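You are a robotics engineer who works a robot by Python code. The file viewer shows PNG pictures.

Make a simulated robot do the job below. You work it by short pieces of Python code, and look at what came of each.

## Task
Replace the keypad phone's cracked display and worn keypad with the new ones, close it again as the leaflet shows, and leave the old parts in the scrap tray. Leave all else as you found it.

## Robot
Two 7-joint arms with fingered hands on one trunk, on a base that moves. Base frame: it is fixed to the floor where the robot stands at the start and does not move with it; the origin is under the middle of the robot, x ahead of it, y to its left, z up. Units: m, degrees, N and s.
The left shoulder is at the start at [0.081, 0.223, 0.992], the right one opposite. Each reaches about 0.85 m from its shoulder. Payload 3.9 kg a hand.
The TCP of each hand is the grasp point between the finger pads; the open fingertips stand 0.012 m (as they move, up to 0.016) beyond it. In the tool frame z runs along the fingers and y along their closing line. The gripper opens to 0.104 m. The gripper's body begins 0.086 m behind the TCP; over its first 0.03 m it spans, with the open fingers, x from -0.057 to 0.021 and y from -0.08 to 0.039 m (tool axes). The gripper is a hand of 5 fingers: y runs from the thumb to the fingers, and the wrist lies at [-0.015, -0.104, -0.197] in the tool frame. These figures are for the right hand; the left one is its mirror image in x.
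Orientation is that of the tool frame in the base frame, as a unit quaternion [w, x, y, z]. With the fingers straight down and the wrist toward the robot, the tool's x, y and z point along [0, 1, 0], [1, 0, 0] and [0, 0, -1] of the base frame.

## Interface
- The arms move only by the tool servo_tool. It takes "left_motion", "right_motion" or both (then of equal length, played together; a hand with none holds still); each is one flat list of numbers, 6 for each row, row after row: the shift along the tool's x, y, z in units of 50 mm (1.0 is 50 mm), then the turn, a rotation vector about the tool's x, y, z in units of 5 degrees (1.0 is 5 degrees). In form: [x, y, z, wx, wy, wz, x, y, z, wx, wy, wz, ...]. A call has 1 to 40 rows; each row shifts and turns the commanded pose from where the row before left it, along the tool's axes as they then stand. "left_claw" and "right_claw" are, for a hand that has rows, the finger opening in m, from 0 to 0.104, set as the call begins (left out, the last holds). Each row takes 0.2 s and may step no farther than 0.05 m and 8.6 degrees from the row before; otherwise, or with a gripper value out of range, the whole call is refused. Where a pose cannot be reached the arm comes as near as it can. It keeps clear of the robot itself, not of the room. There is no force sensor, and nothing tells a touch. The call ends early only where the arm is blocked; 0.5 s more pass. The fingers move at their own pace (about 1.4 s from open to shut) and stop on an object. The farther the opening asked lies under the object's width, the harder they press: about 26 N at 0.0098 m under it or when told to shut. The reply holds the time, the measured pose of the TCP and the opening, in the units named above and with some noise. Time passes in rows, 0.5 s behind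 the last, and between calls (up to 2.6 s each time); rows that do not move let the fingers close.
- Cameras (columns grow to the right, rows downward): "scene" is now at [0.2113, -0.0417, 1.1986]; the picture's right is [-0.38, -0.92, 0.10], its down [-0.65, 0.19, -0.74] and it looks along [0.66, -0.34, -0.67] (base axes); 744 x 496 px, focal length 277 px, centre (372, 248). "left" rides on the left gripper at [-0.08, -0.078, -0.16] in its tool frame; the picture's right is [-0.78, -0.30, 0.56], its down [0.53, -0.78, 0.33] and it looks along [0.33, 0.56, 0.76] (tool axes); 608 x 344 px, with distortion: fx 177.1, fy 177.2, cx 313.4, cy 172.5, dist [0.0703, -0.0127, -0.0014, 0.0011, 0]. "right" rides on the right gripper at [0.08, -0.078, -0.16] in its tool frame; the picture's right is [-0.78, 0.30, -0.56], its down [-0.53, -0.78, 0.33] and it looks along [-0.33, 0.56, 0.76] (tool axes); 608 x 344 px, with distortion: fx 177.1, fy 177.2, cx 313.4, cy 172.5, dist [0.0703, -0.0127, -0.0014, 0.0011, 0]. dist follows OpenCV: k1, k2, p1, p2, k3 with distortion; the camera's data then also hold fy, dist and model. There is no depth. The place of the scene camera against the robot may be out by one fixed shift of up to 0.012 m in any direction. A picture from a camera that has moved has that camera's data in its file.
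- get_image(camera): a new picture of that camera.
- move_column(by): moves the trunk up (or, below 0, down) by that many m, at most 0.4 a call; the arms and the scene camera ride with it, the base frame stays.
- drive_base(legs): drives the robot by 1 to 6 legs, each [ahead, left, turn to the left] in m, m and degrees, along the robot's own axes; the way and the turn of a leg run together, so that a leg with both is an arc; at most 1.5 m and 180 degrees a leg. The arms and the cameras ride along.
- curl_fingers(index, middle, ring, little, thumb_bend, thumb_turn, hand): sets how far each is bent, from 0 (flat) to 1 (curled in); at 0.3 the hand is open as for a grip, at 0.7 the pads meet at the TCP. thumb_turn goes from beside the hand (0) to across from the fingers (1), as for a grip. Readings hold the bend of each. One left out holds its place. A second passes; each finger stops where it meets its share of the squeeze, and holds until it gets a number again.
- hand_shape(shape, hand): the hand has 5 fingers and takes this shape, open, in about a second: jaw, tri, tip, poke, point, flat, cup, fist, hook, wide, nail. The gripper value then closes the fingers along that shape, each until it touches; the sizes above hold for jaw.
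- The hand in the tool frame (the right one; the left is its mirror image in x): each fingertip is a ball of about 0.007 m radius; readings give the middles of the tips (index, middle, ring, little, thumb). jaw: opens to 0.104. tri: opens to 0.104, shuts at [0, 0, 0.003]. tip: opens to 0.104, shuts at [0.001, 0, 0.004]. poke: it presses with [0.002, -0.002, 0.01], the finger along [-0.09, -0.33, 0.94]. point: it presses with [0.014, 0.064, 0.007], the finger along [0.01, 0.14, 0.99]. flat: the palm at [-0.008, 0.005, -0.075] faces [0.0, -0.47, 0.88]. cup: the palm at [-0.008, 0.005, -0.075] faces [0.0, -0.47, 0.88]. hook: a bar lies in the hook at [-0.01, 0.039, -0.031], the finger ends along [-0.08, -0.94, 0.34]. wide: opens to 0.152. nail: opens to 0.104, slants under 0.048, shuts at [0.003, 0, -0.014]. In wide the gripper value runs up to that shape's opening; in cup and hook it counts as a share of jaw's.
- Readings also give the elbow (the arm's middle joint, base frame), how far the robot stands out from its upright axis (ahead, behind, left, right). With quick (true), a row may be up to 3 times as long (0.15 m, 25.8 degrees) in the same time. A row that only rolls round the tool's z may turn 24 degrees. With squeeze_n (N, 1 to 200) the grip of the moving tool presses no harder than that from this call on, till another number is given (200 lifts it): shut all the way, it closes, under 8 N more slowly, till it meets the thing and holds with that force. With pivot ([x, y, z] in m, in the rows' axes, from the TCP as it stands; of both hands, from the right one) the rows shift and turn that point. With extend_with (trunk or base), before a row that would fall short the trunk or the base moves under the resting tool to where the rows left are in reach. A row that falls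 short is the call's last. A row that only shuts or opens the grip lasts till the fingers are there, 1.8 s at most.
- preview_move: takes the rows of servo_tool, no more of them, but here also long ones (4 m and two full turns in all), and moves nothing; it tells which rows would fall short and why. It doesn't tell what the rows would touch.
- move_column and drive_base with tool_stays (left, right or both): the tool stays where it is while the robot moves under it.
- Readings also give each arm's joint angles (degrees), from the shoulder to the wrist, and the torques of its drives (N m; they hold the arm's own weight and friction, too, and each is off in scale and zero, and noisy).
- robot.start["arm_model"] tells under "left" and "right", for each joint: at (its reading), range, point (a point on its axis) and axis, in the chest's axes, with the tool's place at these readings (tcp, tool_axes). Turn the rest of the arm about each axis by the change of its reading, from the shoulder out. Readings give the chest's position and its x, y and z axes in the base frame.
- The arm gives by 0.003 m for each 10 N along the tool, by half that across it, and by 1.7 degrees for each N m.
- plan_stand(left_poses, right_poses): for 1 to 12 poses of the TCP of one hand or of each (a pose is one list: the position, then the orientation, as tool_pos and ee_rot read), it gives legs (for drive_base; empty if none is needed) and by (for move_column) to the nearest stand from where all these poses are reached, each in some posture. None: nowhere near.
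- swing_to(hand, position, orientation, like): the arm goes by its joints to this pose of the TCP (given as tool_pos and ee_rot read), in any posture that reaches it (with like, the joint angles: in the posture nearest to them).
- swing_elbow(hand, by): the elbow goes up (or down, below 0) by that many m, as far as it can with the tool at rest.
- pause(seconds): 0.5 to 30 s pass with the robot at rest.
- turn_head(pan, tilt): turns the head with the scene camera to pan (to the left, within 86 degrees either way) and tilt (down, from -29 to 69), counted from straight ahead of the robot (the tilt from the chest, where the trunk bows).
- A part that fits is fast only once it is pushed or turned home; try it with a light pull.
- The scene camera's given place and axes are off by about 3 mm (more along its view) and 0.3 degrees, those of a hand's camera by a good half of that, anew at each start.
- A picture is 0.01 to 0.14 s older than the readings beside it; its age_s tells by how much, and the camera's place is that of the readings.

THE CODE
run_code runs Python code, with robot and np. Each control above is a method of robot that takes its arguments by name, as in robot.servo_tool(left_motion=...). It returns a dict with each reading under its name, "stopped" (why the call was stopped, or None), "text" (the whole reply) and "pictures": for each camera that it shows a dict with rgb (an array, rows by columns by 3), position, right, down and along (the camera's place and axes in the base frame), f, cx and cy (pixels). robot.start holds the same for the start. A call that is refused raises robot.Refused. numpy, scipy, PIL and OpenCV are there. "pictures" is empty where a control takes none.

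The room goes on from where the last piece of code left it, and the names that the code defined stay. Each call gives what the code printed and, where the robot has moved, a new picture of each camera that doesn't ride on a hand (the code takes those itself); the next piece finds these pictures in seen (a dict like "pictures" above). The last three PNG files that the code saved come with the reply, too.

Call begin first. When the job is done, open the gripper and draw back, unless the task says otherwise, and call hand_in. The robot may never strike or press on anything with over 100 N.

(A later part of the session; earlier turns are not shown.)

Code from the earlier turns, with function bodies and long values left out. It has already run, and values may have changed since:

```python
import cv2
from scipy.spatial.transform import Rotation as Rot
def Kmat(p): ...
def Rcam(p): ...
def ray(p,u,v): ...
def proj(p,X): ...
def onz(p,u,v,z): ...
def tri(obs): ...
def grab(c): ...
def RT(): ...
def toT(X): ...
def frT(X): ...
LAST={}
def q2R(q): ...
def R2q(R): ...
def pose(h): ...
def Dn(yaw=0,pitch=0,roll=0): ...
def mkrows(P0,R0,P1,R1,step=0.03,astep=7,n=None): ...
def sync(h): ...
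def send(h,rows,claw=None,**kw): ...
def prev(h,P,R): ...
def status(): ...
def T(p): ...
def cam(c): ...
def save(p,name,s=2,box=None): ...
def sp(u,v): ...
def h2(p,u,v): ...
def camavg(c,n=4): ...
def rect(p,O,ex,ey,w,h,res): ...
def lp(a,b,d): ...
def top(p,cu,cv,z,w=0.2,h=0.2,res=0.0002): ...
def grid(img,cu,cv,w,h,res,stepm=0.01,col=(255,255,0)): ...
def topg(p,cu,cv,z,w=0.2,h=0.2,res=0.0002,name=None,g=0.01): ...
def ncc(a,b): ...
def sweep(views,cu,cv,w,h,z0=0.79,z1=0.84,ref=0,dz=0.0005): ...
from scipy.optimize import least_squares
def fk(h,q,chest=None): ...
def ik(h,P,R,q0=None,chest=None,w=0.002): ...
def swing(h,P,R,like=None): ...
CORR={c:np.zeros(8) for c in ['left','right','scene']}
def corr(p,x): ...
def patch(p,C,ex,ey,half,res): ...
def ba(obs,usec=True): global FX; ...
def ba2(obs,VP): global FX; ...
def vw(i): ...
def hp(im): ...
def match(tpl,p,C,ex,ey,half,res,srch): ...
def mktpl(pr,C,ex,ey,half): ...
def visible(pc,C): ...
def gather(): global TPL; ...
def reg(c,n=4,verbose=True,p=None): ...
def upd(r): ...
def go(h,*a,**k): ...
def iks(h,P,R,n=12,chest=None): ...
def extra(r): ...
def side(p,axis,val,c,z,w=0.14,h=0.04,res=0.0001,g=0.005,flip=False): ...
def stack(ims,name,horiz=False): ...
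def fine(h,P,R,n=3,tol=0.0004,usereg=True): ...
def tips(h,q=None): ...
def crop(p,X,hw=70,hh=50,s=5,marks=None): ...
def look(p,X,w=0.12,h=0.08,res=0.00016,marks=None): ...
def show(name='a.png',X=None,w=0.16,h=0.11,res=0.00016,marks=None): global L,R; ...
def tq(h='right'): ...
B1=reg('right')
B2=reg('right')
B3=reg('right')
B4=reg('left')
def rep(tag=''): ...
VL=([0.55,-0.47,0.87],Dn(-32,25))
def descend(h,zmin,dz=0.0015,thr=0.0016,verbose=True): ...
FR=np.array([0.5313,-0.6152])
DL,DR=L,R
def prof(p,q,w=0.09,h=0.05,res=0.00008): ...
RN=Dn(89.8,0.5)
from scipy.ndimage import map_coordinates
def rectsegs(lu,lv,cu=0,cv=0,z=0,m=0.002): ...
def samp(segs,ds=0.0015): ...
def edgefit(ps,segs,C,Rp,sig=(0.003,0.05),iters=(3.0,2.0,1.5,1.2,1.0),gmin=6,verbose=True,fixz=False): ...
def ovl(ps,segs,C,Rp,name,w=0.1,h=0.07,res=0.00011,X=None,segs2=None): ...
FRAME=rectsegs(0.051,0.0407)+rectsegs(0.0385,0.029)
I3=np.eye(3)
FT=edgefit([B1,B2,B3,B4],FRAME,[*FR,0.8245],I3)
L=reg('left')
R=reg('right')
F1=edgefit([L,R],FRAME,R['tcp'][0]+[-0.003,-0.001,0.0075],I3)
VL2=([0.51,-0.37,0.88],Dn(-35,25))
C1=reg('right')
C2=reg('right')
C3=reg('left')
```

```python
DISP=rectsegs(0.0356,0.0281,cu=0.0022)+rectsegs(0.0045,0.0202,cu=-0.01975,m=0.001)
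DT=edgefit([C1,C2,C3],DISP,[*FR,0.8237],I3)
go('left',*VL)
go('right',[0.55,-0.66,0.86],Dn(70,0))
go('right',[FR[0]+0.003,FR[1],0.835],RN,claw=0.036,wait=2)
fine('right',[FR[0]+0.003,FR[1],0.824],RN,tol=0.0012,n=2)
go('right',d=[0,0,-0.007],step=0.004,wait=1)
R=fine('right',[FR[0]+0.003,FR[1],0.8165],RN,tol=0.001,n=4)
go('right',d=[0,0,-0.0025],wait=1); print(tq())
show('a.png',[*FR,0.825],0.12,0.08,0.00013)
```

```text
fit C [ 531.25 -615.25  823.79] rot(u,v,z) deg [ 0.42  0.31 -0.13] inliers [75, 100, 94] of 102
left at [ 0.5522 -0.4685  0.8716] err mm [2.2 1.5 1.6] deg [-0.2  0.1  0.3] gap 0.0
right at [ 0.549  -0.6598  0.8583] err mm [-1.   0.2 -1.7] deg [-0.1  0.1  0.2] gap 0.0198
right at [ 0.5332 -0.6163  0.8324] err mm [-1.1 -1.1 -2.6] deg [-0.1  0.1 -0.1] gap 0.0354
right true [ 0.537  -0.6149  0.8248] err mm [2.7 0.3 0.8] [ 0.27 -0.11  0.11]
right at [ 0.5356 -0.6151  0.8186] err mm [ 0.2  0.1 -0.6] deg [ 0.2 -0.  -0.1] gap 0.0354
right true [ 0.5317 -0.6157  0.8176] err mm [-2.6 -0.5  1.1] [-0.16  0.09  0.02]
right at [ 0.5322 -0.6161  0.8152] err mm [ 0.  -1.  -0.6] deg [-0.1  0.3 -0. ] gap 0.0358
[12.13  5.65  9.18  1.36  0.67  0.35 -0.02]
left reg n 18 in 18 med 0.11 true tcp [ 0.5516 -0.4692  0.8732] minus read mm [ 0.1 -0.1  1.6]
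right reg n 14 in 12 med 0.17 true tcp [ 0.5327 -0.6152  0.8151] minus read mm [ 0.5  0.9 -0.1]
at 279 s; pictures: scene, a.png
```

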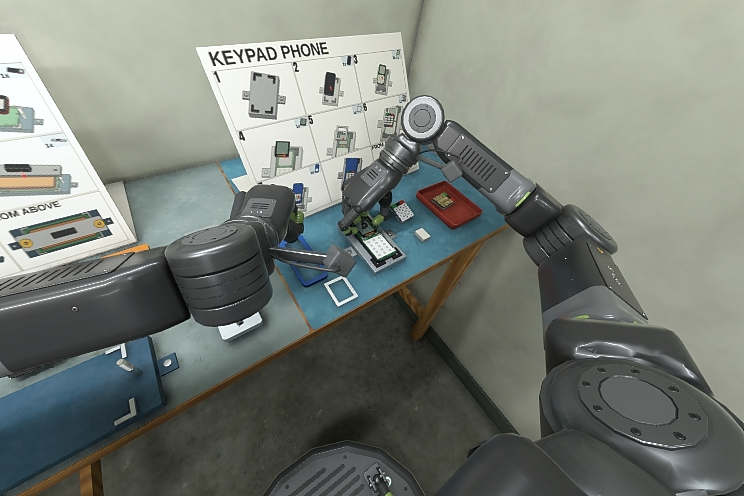

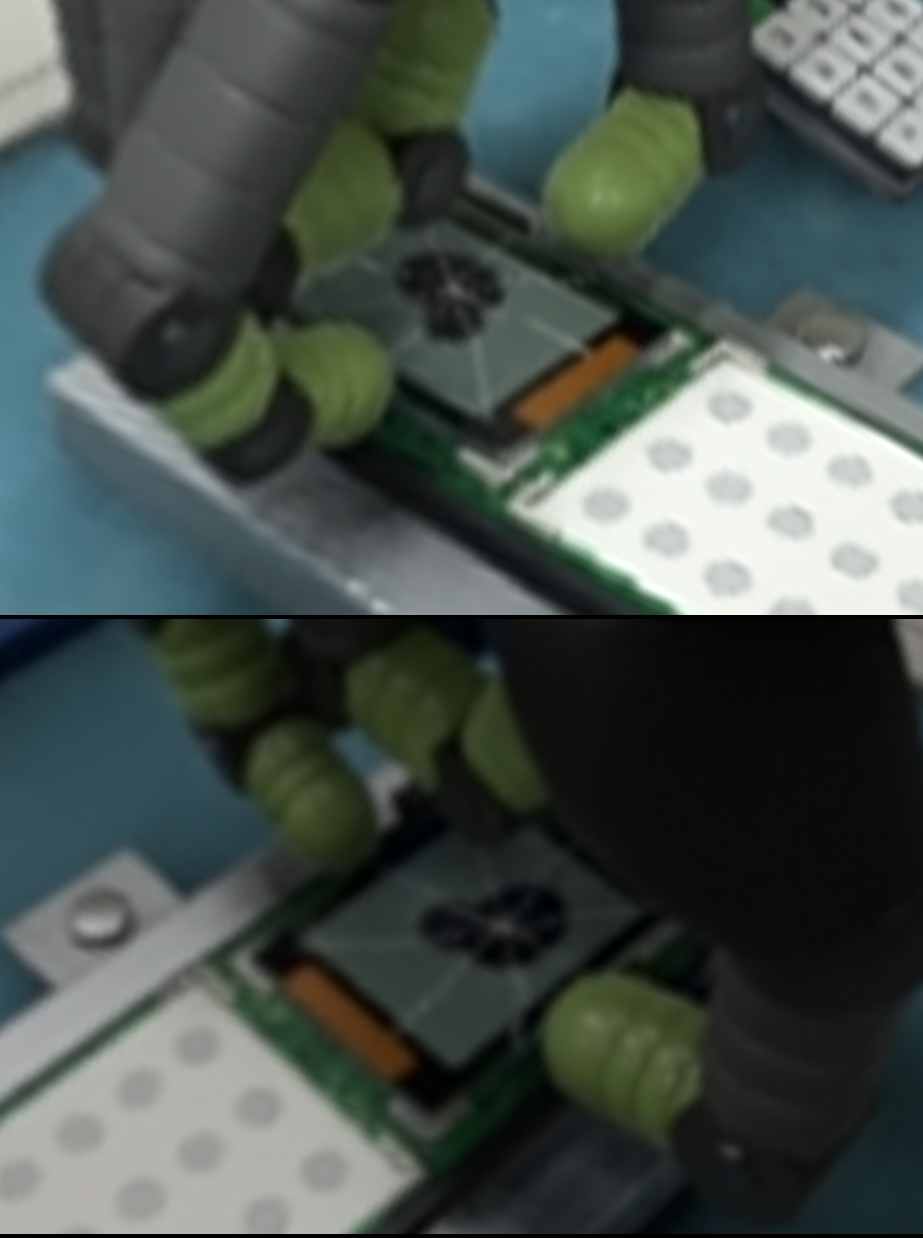

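```python
go('right',d=[0.001,0.0005,-0.001],wait=0)
go('right',claw=0.0,squeeze_n=6,wait=8)
print(LAST['right_fingertips'],tq())
for i in range(5):
    go('right',d=[0,0,0.0015],wait=0); print(tq(),LAST['right_fingertips'][0],LAST['right_fingertips'][4])
    if LAST['right_finger_gap']<0.021: break
show('b.png',[*FR,0.825],0.12,0.08,0.00013)
```

```text
right at [ 0.5324 -0.6152  0.8151] err mm [-0.8 -0.5  0.3] deg [-0.1  0.3 -0. ] gap 0.0359
right at [ 0.5333 -0.6162  0.8135] err mm [ 0.1 -1.5 -1.3] deg [-0.1  0.1 -0. ] gap 0.0289
[[0.0018, 0.0208, -0.0144], [-0.0084, -0.0019, -0.0581], [-0.0259, -0.0051, -0.065], [-0.0366, -0.0047, -0.0701], [0.0014, -0.0226, -0.0153]] [11.28  5.28  8.08  1.79  0.4   0.01  0.  ]
right at [ 0.5333 -0.6162  0.8136] err mm [ 0.1 -1.5 -2.7] deg [-0.1  0.3 -0. ] gap 0.0286
[12.77  5.24  8.5   1.27  0.37  0.04  0.02] [0.0018, 0.0208, -0.0144] [0.0014, -0.0226, -0.0153]
right at [ 0.5341 -0.6162  0.8153] err mm [ 0.8 -1.5 -2.5] deg [-0.1  0.3 -0. ] gap 0.0281
[12.99  5.7   9.87  1.86  0.74  0.29  0.03] [0.0018, 0.0208, -0.0144] [0.0027, -0.023, -0.0146]
right at [ 0.5333 -0.6148  0.8181] err mm [ 0.1 -0.1 -1.2] deg [-0.1  0.3 -0. ] gap 0.0284
[12.91  5.75  9.79  2.68  0.99  0.24  0.01] [0.0018, 0.0208, -0.0144] [0.0027, -0.0231, -0.015]
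right at [ 0.5343 -0.6145  0.8194] err mm [ 1.1  0.1 -1.4] deg [-0.1  0.3 -0. ] gap 0.0279
[13.34  4.64  9.21  1.79  0.75  0.33 -0.01] [0.0018, 0.0208, -0.0144] [0.0027, -0.0231, -0.015]
right at [ 0.5325 -0.6133  0.8207] err mm [-0.7  1.4 -1.6] deg [-0.1  0.3 -0. ] gap 0.0279
[13.28  5.45  9.81  2.21  0.87  0.38  0.  ] [0.0018, 0.0208, -0.0144] [0.0027, -0.0231, -0.015]
left reg n 18 in 18 med 0.1 true tcp [ 0.5526 -0.4698  0.8727] minus read mm [ 0.1 -0.1  1.6]
right reg n 15 in 12 med 0.15 true tcp [ 0.5327 -0.6135  0.8196] minus read mm [ 0.2 -0.2 -1.1]
at 284 s; pictures: scene, b.png
```

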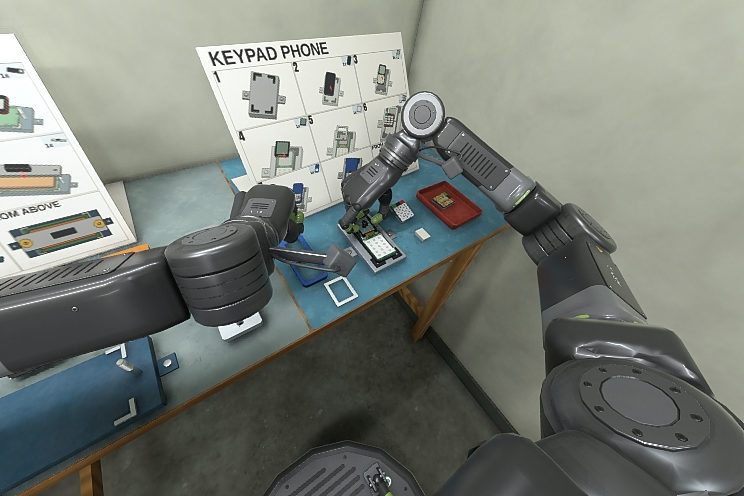

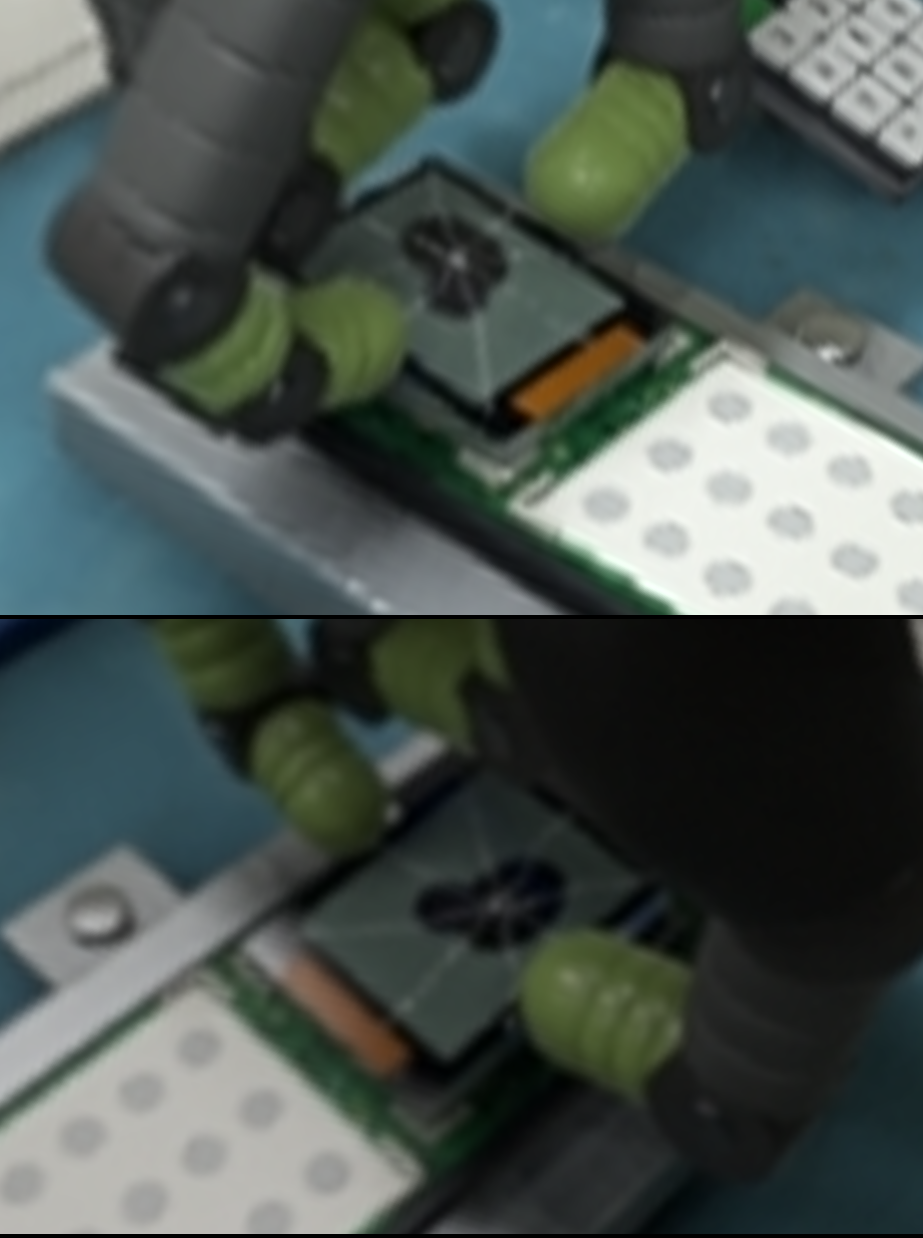

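```python
D1=edgefit([L,R],DISP,R['tcp'][0]+[-0.002,-0.001,0.008],Rot.from_euler('y',-5,degrees=True).as_matrix(),sig=(0.003,0.2))
go('right',d=[0,0,0.02],step=0.005,wait=1)
L=reg('left');R=reg('right')
D1=edgefit([L,R],DISP,R['tcp'][0]+[-0.002,-0.001,0.008],D1[1],sig=(0.003,0.2))
ovl([L,R],DISP,*D1,'b.png',0.12,0.09,0.00013)
```

```text
fit C [ 530.51 -615.11  828.36] rot(u,v,z) deg [-0.45 -6.33 -1.25] inliers [85, 75] of 102
right at [ 0.5322 -0.6154  0.8404] err mm [-1.  -0.7 -1.9] deg [-0.1  0.3 -0. ] gap 0.0278
left reg n 18 in 18 med 0.11 true tcp [ 0.5526 -0.4699  0.8728] minus read mm [ 0.2 -0.1  1.7]
right reg n 15 in 13 med 0.14 true tcp [ 0.5325 -0.6151  0.8408] minus read mm [0.3 0.3 0.4]
fit C [ 530.36 -615.73  849.15] rot(u,v,z) deg [ -1.36 -10.36  -2.2 ] inliers [67, 67] of 102
at 286 s; pictures: scene, b.png
```

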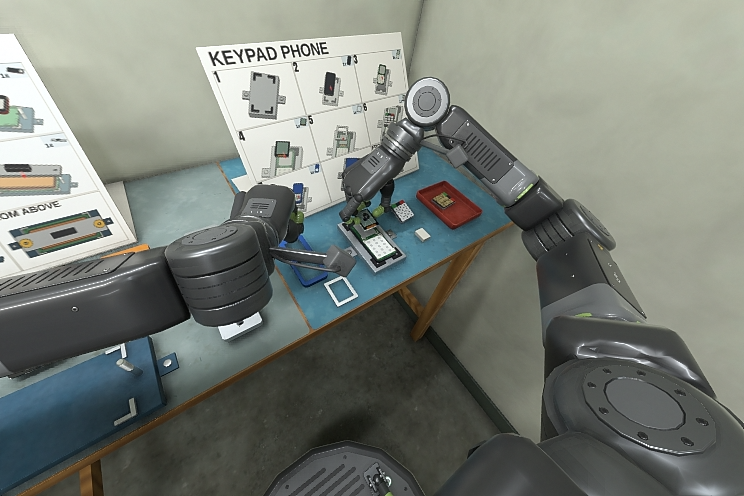

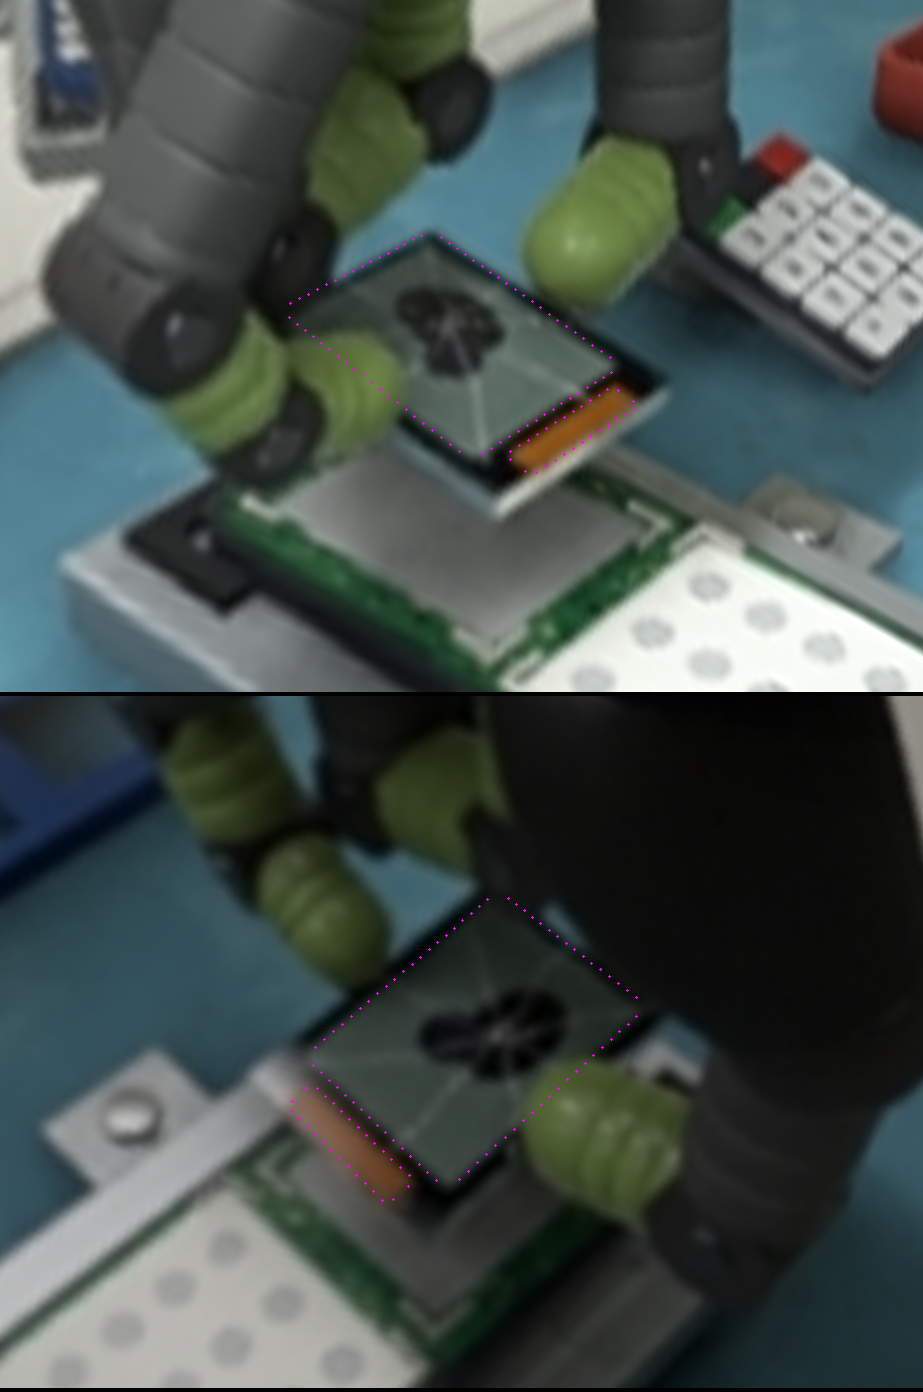

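```python
go('right',[0.52,-0.70,0.85],Dn(50,0),step=0.025,astep=6)
go('right',[0.484,-0.845,0.84],Dn(3,-1),step=0.025,astep=6)
go('right',[0.484,-0.845,0.812],step=0.008,wait=1)
R=reg('right');S=reg('scene')
stack([look(p,[0.49,-0.843,0.815],0.16,0.12,0.0002) for p in (R,S)],'a.png',True)
descend('right',0.8065)
R=reg('right');S=reg('scene')
stack([look(p,[0.49,-0.843,0.815],0.16,0.12,0.0002) for p in (R,S)],'b.png',True)
```

```text
right at [ 0.5192 -0.6989  0.8469] err mm [-0.8  1.1 -3.1] deg [ 0.1 -0.3  0.1] gap 0.0274
right at [ 0.4837 -0.8453  0.8384] err mm [-0.3 -0.3 -1.6] deg [-0.2  0.3  0. ] gap 0.0275
right at [ 0.4835 -0.8454  0.8104] err mm [-0.5 -0.4 -1.6] deg [-0.2  0.3  0.2] gap 0.0275
right reg n 10 in 8 med 0.22 true tcp [ 0.4829 -0.8457  0.811 ] minus read mm [-0.7 -0.3  0.6]
scene reg n 24 med 0.12
cmd 0.8105 read 0.8091 [ 4.6   9.69 10.39 -1.82 -0.05  0.86  0.05] 0.0275
cmd 0.8090 read 0.8092 [ 4.03  9.34  9.68 -1.75 -0.06  0.62 -0.04] 0.0277
cmd 0.8075 read 0.8089 [ 2.84  8.34  7.9  -0.98 -0.11  0.58 -0.01] 0.0279
right reg n 9 in 9 med 0.2 true tcp [ 0.4819 -0.8458  0.8087] minus read mm [-0.5 -0.5 -0.2]
scene reg n 24 med 0.11
at 292 s; pictures: scene, a.png, b.png
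```

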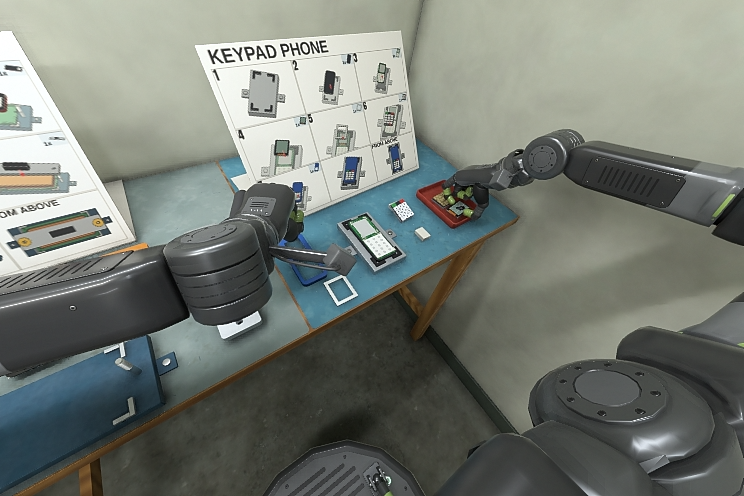

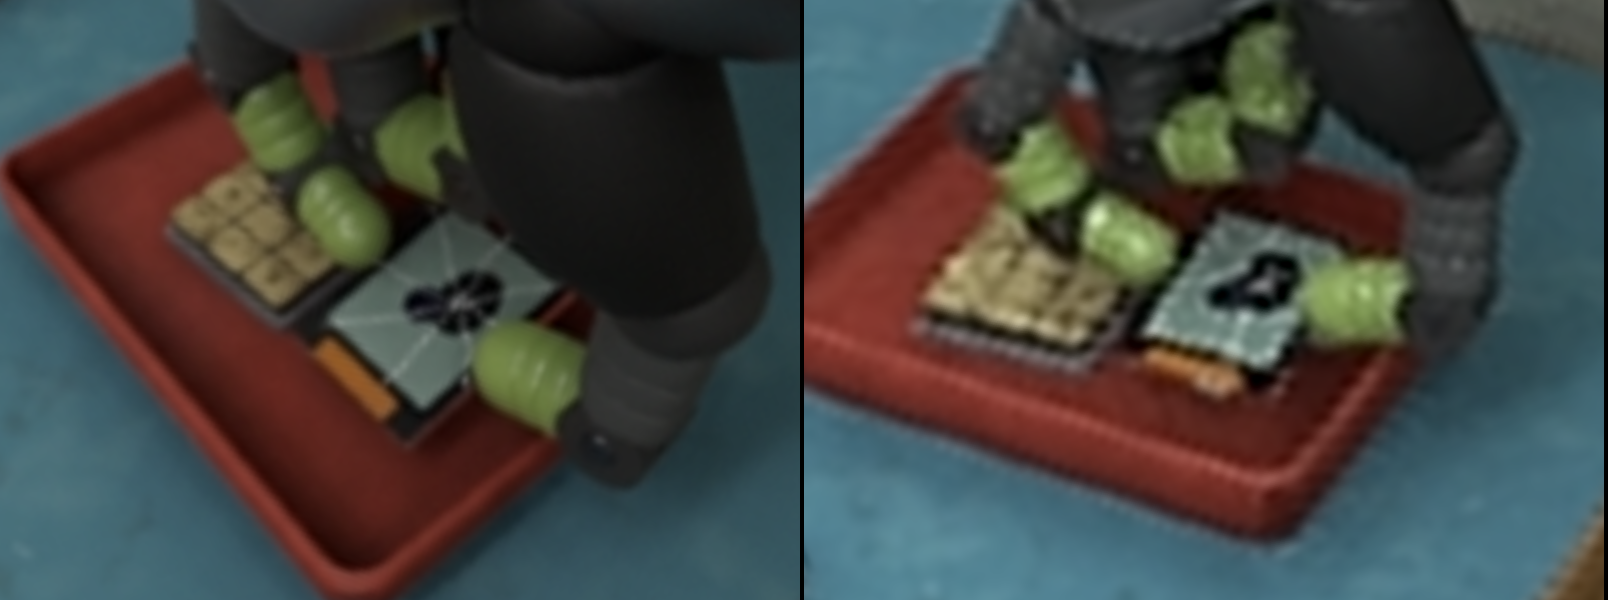

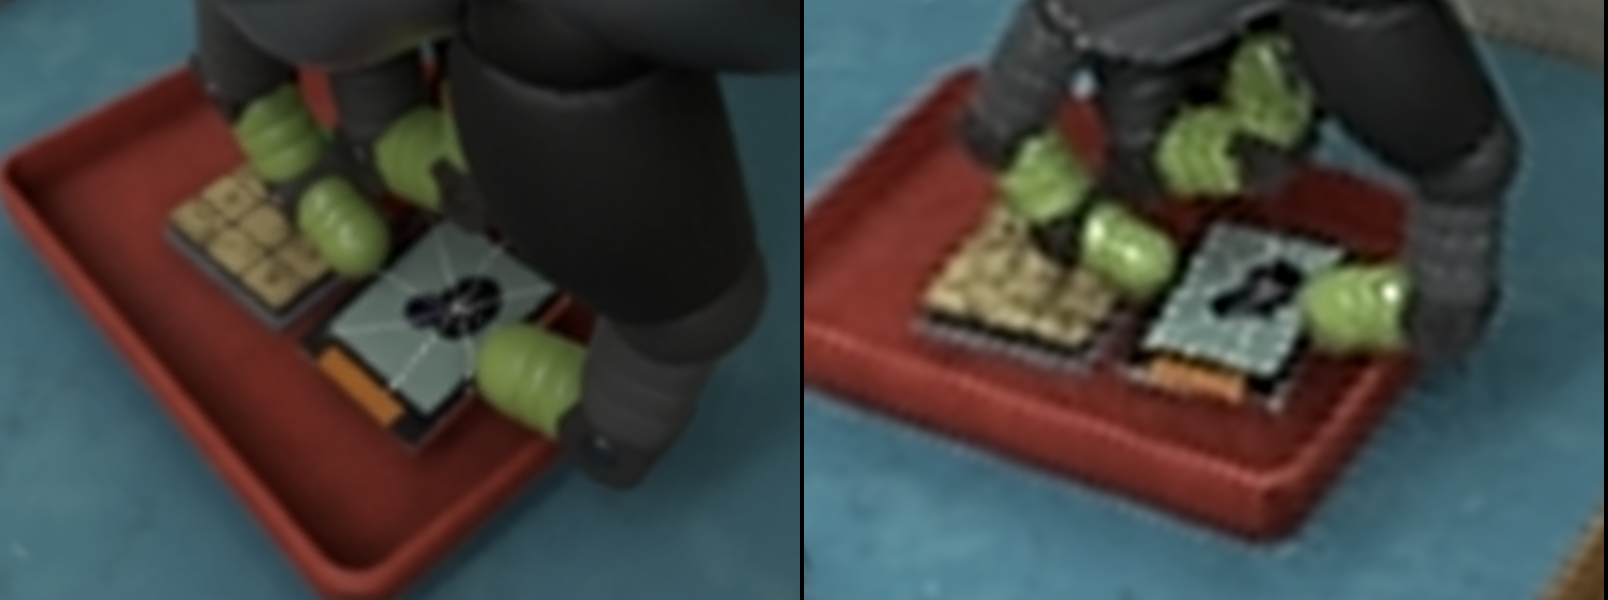

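```python
go('right',d=[0.001,0,0.0035])
go('right',claw=0.036,wait=4)
go('right',d=[0,0,0.05],step=0.01)
go('right',[0.53,-0.82,0.86],Dn(20,0),wait=2)
R=reg('right')
topg(R,0.51,-0.79,0.807,0.24,0.17,0.0002,'a.png',g=0.02)
K1=R
go('right',[0.58,-0.70,0.86],Dn(80,10),wait=3)
K2=reg('right')
stack([look(p,[0.542,-0.727,0.81],0.09,0.07,0.0001) for p in (K1,K2)],'b.png')
```

```text
right at [ 0.484  -0.845   0.8093] err mm [-1.  -0.  -1.7] deg [-0.3  0.3  0.2] gap 0.0279
right at [ 0.4841 -0.8452  0.8094] err mm [-0.9 -0.2 -1.6] deg [-0.2  0.2  0.3] gap 0.0351
right at [ 0.4843 -0.8455  0.8578] err mm [-0.7 -0.5 -3.2] deg [-0.2  0.2  0. ] gap 0.0351
right at [ 0.5299 -0.8189  0.8577] err mm [-0.1  1.1 -2.3] deg [ 0.2  0.2 -0.1] gap 0.0351
right reg n 16 in 16 med 0.12 true tcp [ 0.5294 -0.8202  0.8583] minus read mm [-0.5 -1.3  0.6]
right at [ 0.5789 -0.7015  0.8581] err mm [-1.1 -1.5 -1.9] deg [ 0.3 -0.  -0.1] gap 0.0351
right reg n 21 in 20 med 0.16 true tcp [ 0.5793 -0.7009  0.859 ] minus read mm [0.3 0.6 0.9]
at 300 s; pictures: scene, a.png, b.png
```

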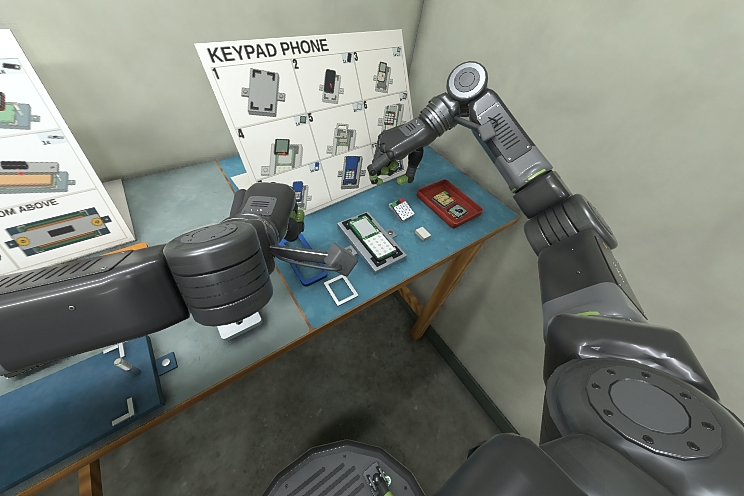

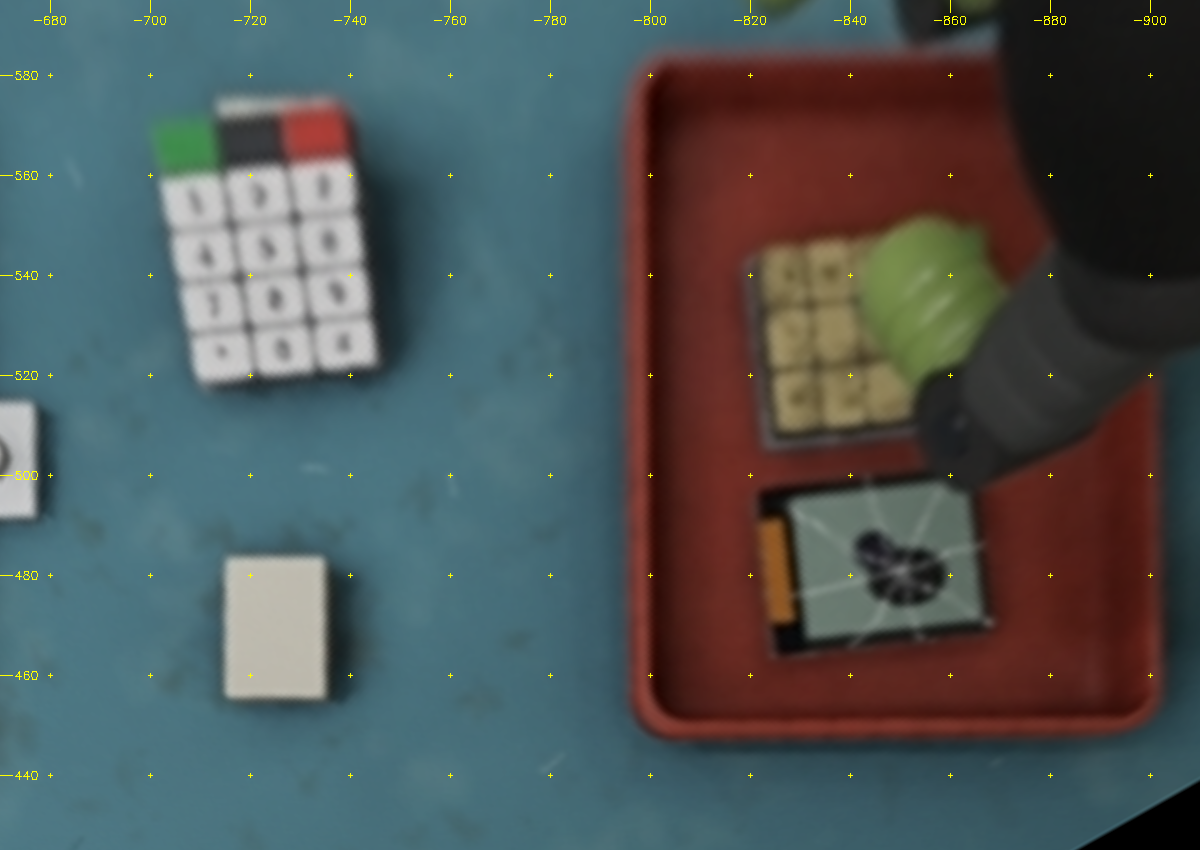

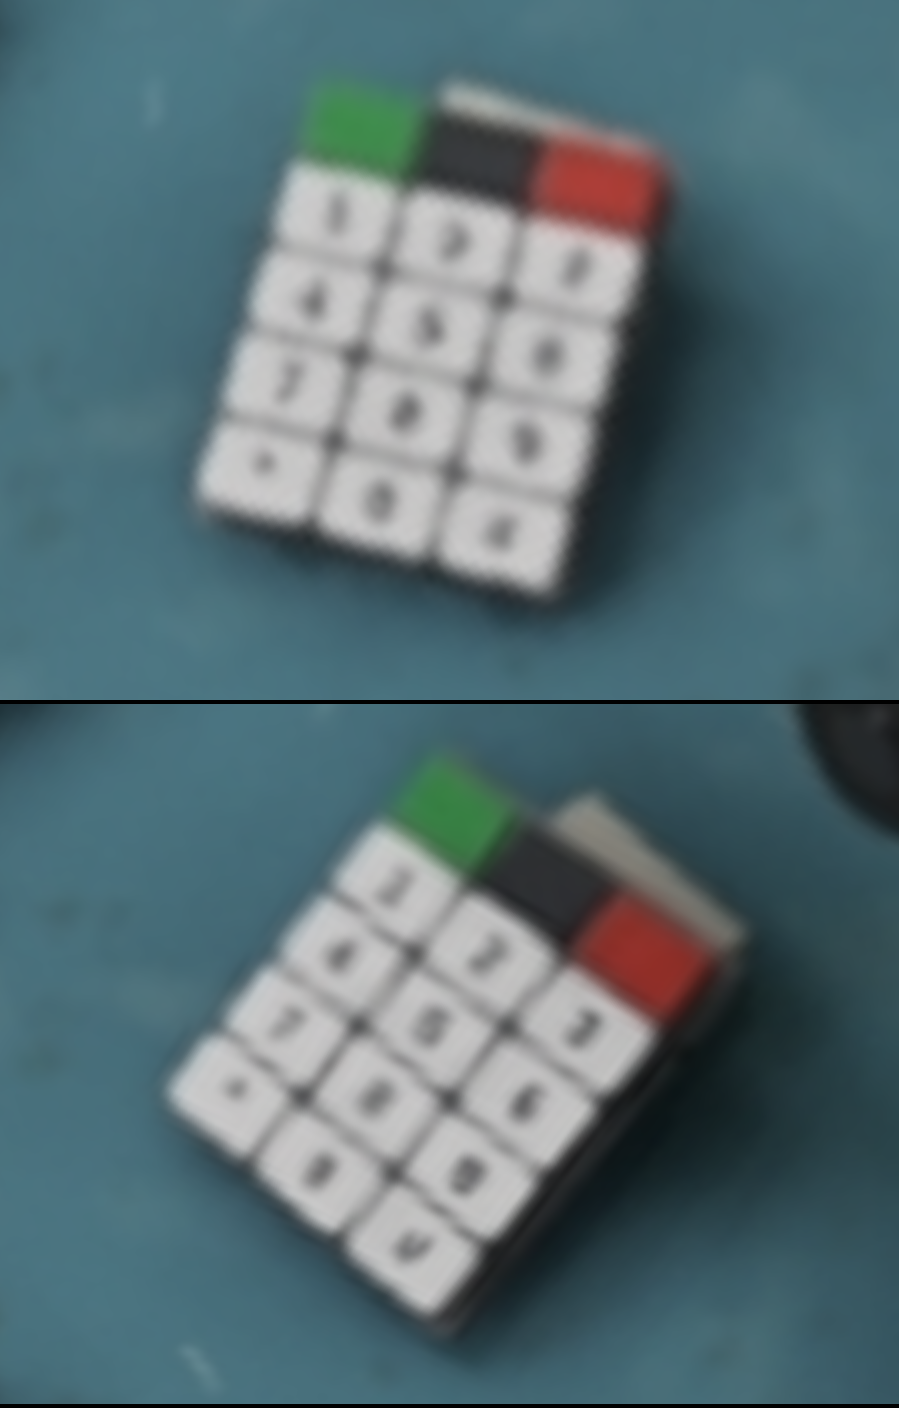

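```python
go('right',[0.50,-0.74,0.90],Dn(50,5))
q=[80,70,-60,60,110,-80,-100]
for P in [(0.642,0.227,0.795),(0.60,0.2,0.88),(0.56,0.1,0.88),(0.54,0,0.88),(0.54,-0.1,0.88),(0.54,-0.2,0.88),(0.54,-0.3,0.88),(0.54,-0.4,0.88),(0.54,-0.5,0.88),(0.534,-0.615,0.86),(0.534,-0.615,0.815)]:
    q,e,el=ik('left',np.array(P),Dn(-90),q0=q); print(P,q,e,el)
print(ik('left',np.array([0.50,-0.18,1.0]),Dn(-50),q0=[100,40,-70,110,70,-70,30]))
print(ik('left',np.array([0.50,-0.18,1.0]),Dn(-50)))
print(ik('left',np.array(VL[0]),VL[1],q0=[98,8,-87,112,26,-76,79]))
```

```text
right at [ 0.5    -0.7395  0.8962] err mm [ 0.   0.5 -3.8] deg [-0.1 -0.1  0.3] gap 0.0351
(0.642, 0.227, 0.795) [  98.   42.  -51.    7.   85. -106. -121.] 0.0184 [0.389 0.118 1.005]
(0.6, 0.2, 0.88) [ 108.   51.  -81.   24.  115. -113. -107.] 0.0001 [0.357 0.151 1.037]
(0.56, 0.1, 0.88) [102.  68. -77.  72. 123. -97. -79.] 0.0 [0.278 0.206 1.016]
(0.54, 0, 0.88) [ 96.  67. -70.  92. 121. -88. -62.] 0.0 [0.279 0.206 1.003]
(0.54, -0.1, 0.88) [ 95.  58. -68. 100. 116. -81. -47.] 0.0 [0.322 0.18  0.995]
(0.54, -0.2, 0.88) [ 96.  46. -69. 102. 109. -76. -34.] 0.0 [0.375 0.133 0.992]
(0.54, -0.3, 0.88) [ 98.  31. -72.  99. 102. -72. -23.] 0.0 [0.424 0.064 0.994]
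(0.54, -0.4, 0.88) [100.  16. -75.  90.  97. -69. -17.] 0.0 [ 0.455 -0.02   1.002]
(0.54, -0.5, 0.88) [103.  -1. -78.  75.  96. -66. -16.] 0.0 [ 0.461 -0.114  1.017]
(0.534, -0.615, 0.86) [104. -23. -82.  47.  99. -62. -23.] 0.0 [ 0.427 -0.235  1.024]
(0.534, -0.615, 0.815) [ 99. -22. -83.  48.  95. -59. -23.] 0.0 [ 0.428 -0.233  0.994]
(array([117.,  54., -70., 118., 101., -78.,  19.]), 0.0, array([0.336, 0.163, 1.071]))
(array([ 115.,   53.,  -67.,  118.,  -80.,   80., -160.]), 0.0, array([0.341, 0.161, 1.064]))
(array([ 97.,   8., -86., 112.,  26., -76.,  77.]), 0.0, array([ 0.46 , -0.065,  0.982]))
at 302 s; pictures: scene
```

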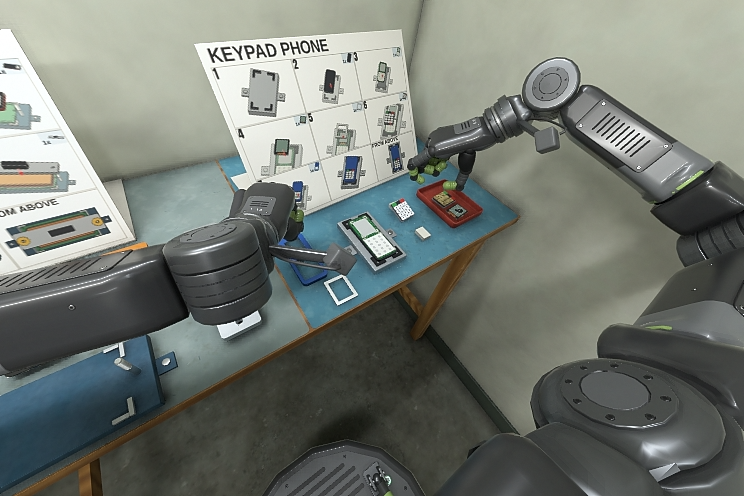

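```python
go('left',[0.50,-0.40,0.97],Dn(-32,20))
go('right',[0.50,-0.62,0.97],Dn(80,0))
upd(robot.turn_head(pan=86,tilt=45))
S=corr(cam('scene'),CORR['scene']);save(S,'a.png',1.5)
status()
```

```text
left at [ 0.5036 -0.3989  0.9714] err mm [3.6 1.1 1.4] deg [-0.1 -0.2  0.1] gap 0.0
right at [ 0.4984 -0.6198  0.9678] err mm [-1.6  0.2 -2.2] deg [-0.4  0.1 -0. ] gap 0.0351
robot x, y, heading [0.1687, -0.2668, 21.1]
stands out [0.506, 0.434, 0.368, 0.585]
trunk travel left (down, up) [-0.144, 0.247]
left_joint angles [109.0, 17.0, -73.8, 124.1, -130.0, 86.3, -106.0]
right_joint angles [80.0, 61.9, -29.4, 99.8, 112.9, -104.0, -36.4]
left [ 0.5027 -0.3986  0.9712] elbow [ 0.4495 -0.0145  1.056 ]
right [ 0.4985 -0.6199  0.9676] elbow [ 0.2861 -0.8172  0.967 ]
at 307 s; pictures: scene, a.png
```

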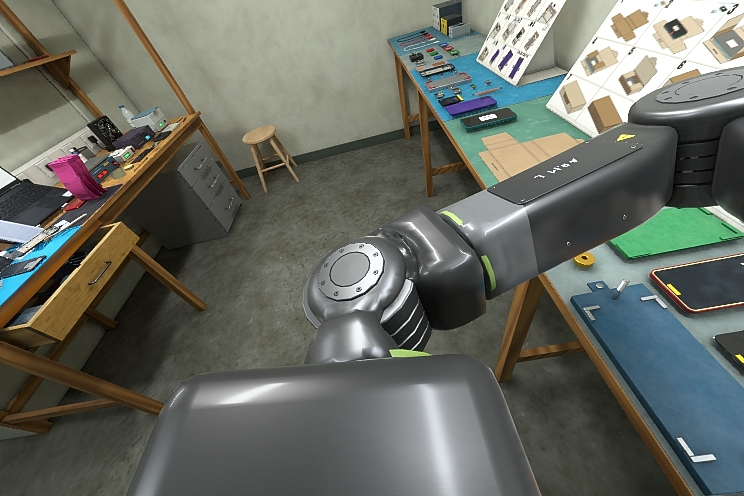

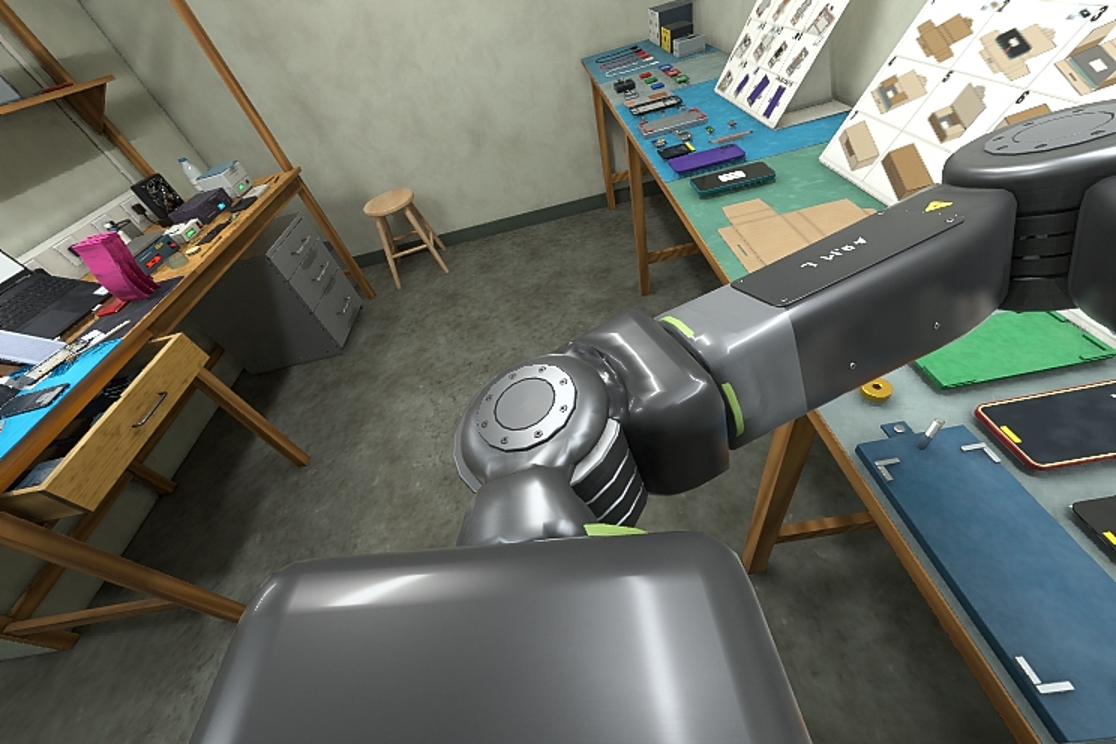

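```python
print('legs',onz(S,205,310,0),onz(S,250,198,0),onz(S,503,381,0),onz(S,430,196,0))
for z in (0.65,0.7,0.75,0.8): print(z,onz(S,122,222,z),onz(S,28,326,z),onz(S,200,113,z))
```

```text
legs [-1.0706  0.7896  0.    ] [-1.0681  1.9798  0.    ] [0.4532 0.1329 0.    ] [0.4575 1.3994 0.    ]
0.65 [-1.0761  0.8777  0.65  ] [-1.0919  0.3381  0.65  ] [-1.2936  2.4621  0.65  ]
0.7 [-0.9678  0.7818  0.7   ] [-0.9822  0.2891  0.7   ] [-1.1665  2.2286  0.7   ]
0.75 [-0.8595  0.686   0.75  ] [-0.8726  0.2401  0.75  ] [-1.0393  1.9952  0.75  ]
0.8 [-0.7512  0.5901  0.8   ] [-0.7629  0.1911  0.8   ] [-0.9121  1.7617  0.8   ]
at 307 s; pictures: none, as the robot has not moved
```

```python
upd(robot.turn_head(pan=-25,tilt=38))
upd(robot.drive_base(legs=[[0,0.73,0],[0.04,0,0]]))
sync('left');sync('right');status()
print(toT([*LAST['robot x, y, heading'][:2],0]))
def pc(c,n=4):
    q=corr(camavg(c,n),CORR[c])
    if c!='scene': q['tcp']=pose(c)
    return q
S=pc('scene');R=pc('right');L=pc('left')
stack([topg(p,0.64,0.227,0.802,0.24,0.24,0.0004,g=0.02) for p in (S,L)],'a.png',True)
```

```text
robot x, y, heading [-0.0585, 0.4344, 21.4]
stands out [0.505, 0.434, 0.368, 0.585]
trunk travel left (down, up) [-0.144, 0.247]
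left_joint angles [109.0, 17.0, -73.8, 124.1, -130.0, 86.3, -105.9]
right_joint angles [80.0, 62.0, -29.3, 99.9, 113.0, -104.0, -36.3]
left [0.544  0.3411 0.9699] elbow [0.4898 0.7278 1.0578]
right [0.5424 0.1213 0.9673] elbow [ 0.3295 -0.0824  0.9715]
[0.1033 0.426  0.    ]
at 314 s; pictures: scene, a.png
```

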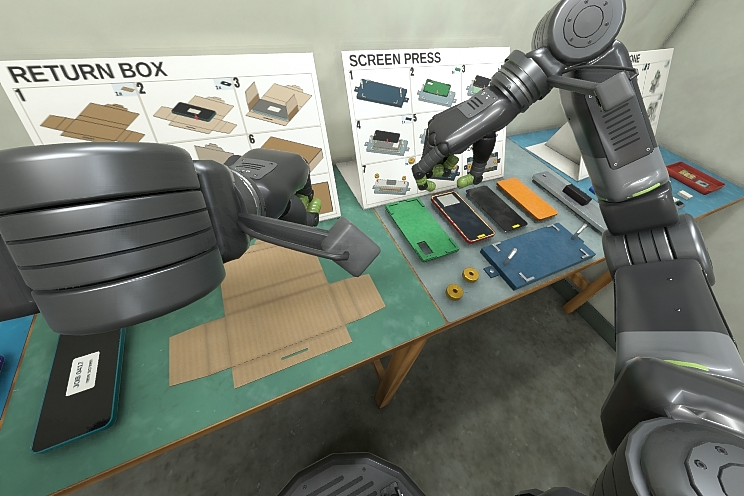

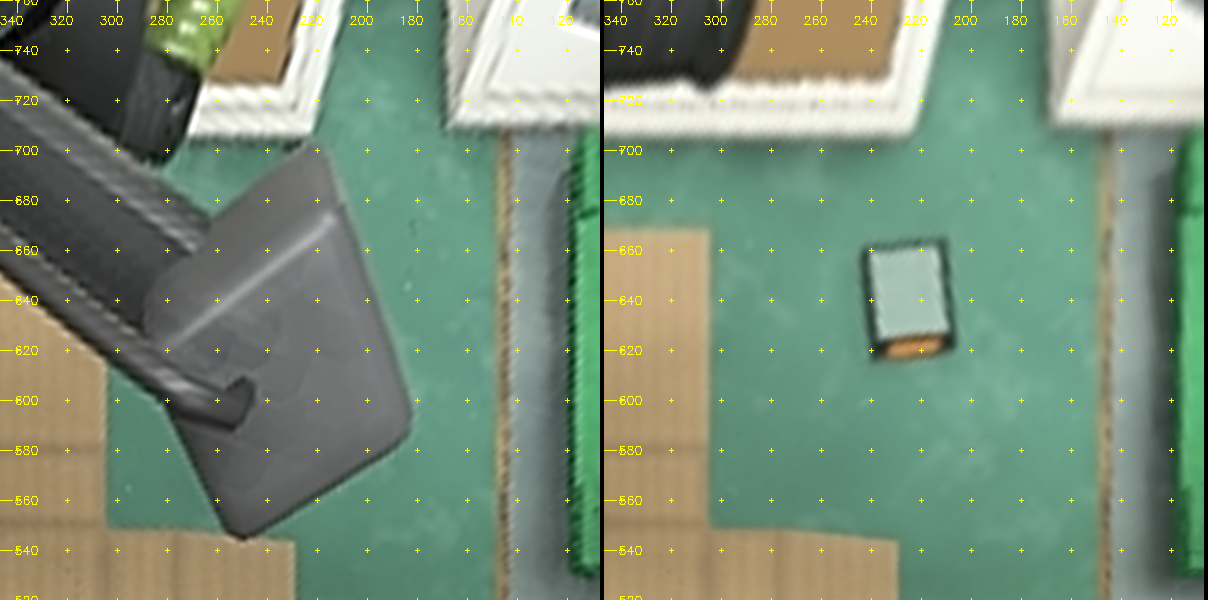

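```python
go('left',[0.625,0.385,0.875],Dn(-32,25),wait=1)
go('right',[0.60,0.20,0.90],Dn(96,0.5))
go('right',[0.64,0.225,0.835],Dn(96,0.5),claw=0.038,step=0.015,wait=3)
status()
R=pc('right');L=pc('left')
Rz=lambda a: Rot.from_euler('z',a,degrees=True).as_matrix()
N1=edgefit([R],DISP,[0.640,0.225,0.8022],Rz(6.5),fixz=True)
N2=edgefit([L],DISP,[0.640,0.225,0.8022],Rz(6.5),fixz=True)
N3=edgefit([L,R],DISP,*N1)
ovl([L,R],DISP,*N3,'a.png',0.12,0.09,0.00013)
```

```text
left at [0.6262 0.3857 0.8747] err mm [ 1.2  0.7 -0.3] deg [ 0.   0.1 -0. ] gap 0.0
right at [0.5999 0.199  0.9016] err mm [-0.1 -1.   1.6] deg [-0.2  0.3  0.1] gap 0.0351
right at [0.6414 0.2254 0.8358] err mm [1.4 0.4 0.8] deg [-0.2  0.3 -0.1] gap 0.0371
robot x, y, heading [-0.0586, 0.4344, 21.4]
stands out [0.62, 0.433, 0.43, 0.5]
trunk travel left (down, up) [-0.144, 0.247]
left_joint angles [95.1, 29.5, -82.8, 121.2, -149.5, 66.4, -111.5]
right_joint angles [75.5, 39.2, -41.0, 82.9, 97.4, -98.2, -57.1]
left [0.6259 0.3858 0.875 ] elbow [0.4638 0.7954 0.9814]
right [0.6414 0.2254 0.8358] elbow [0.4139 0.0081 0.9085]
fit C [639.23 223.66 802.2 ] rot(u,v,z) deg [0.  0.  6.3] inliers [93] of 102
fit C [640.16 225.01 802.2 ] rot(u,v,z) deg [-0.    0.    6.61] inliers [89] of 102
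fit C [640.67 224.21 801.42] rot(u,v,z) deg [0.18 0.69 6.47] inliers [88, 43] of 102
at 319 s; pictures: scene, a.png
```

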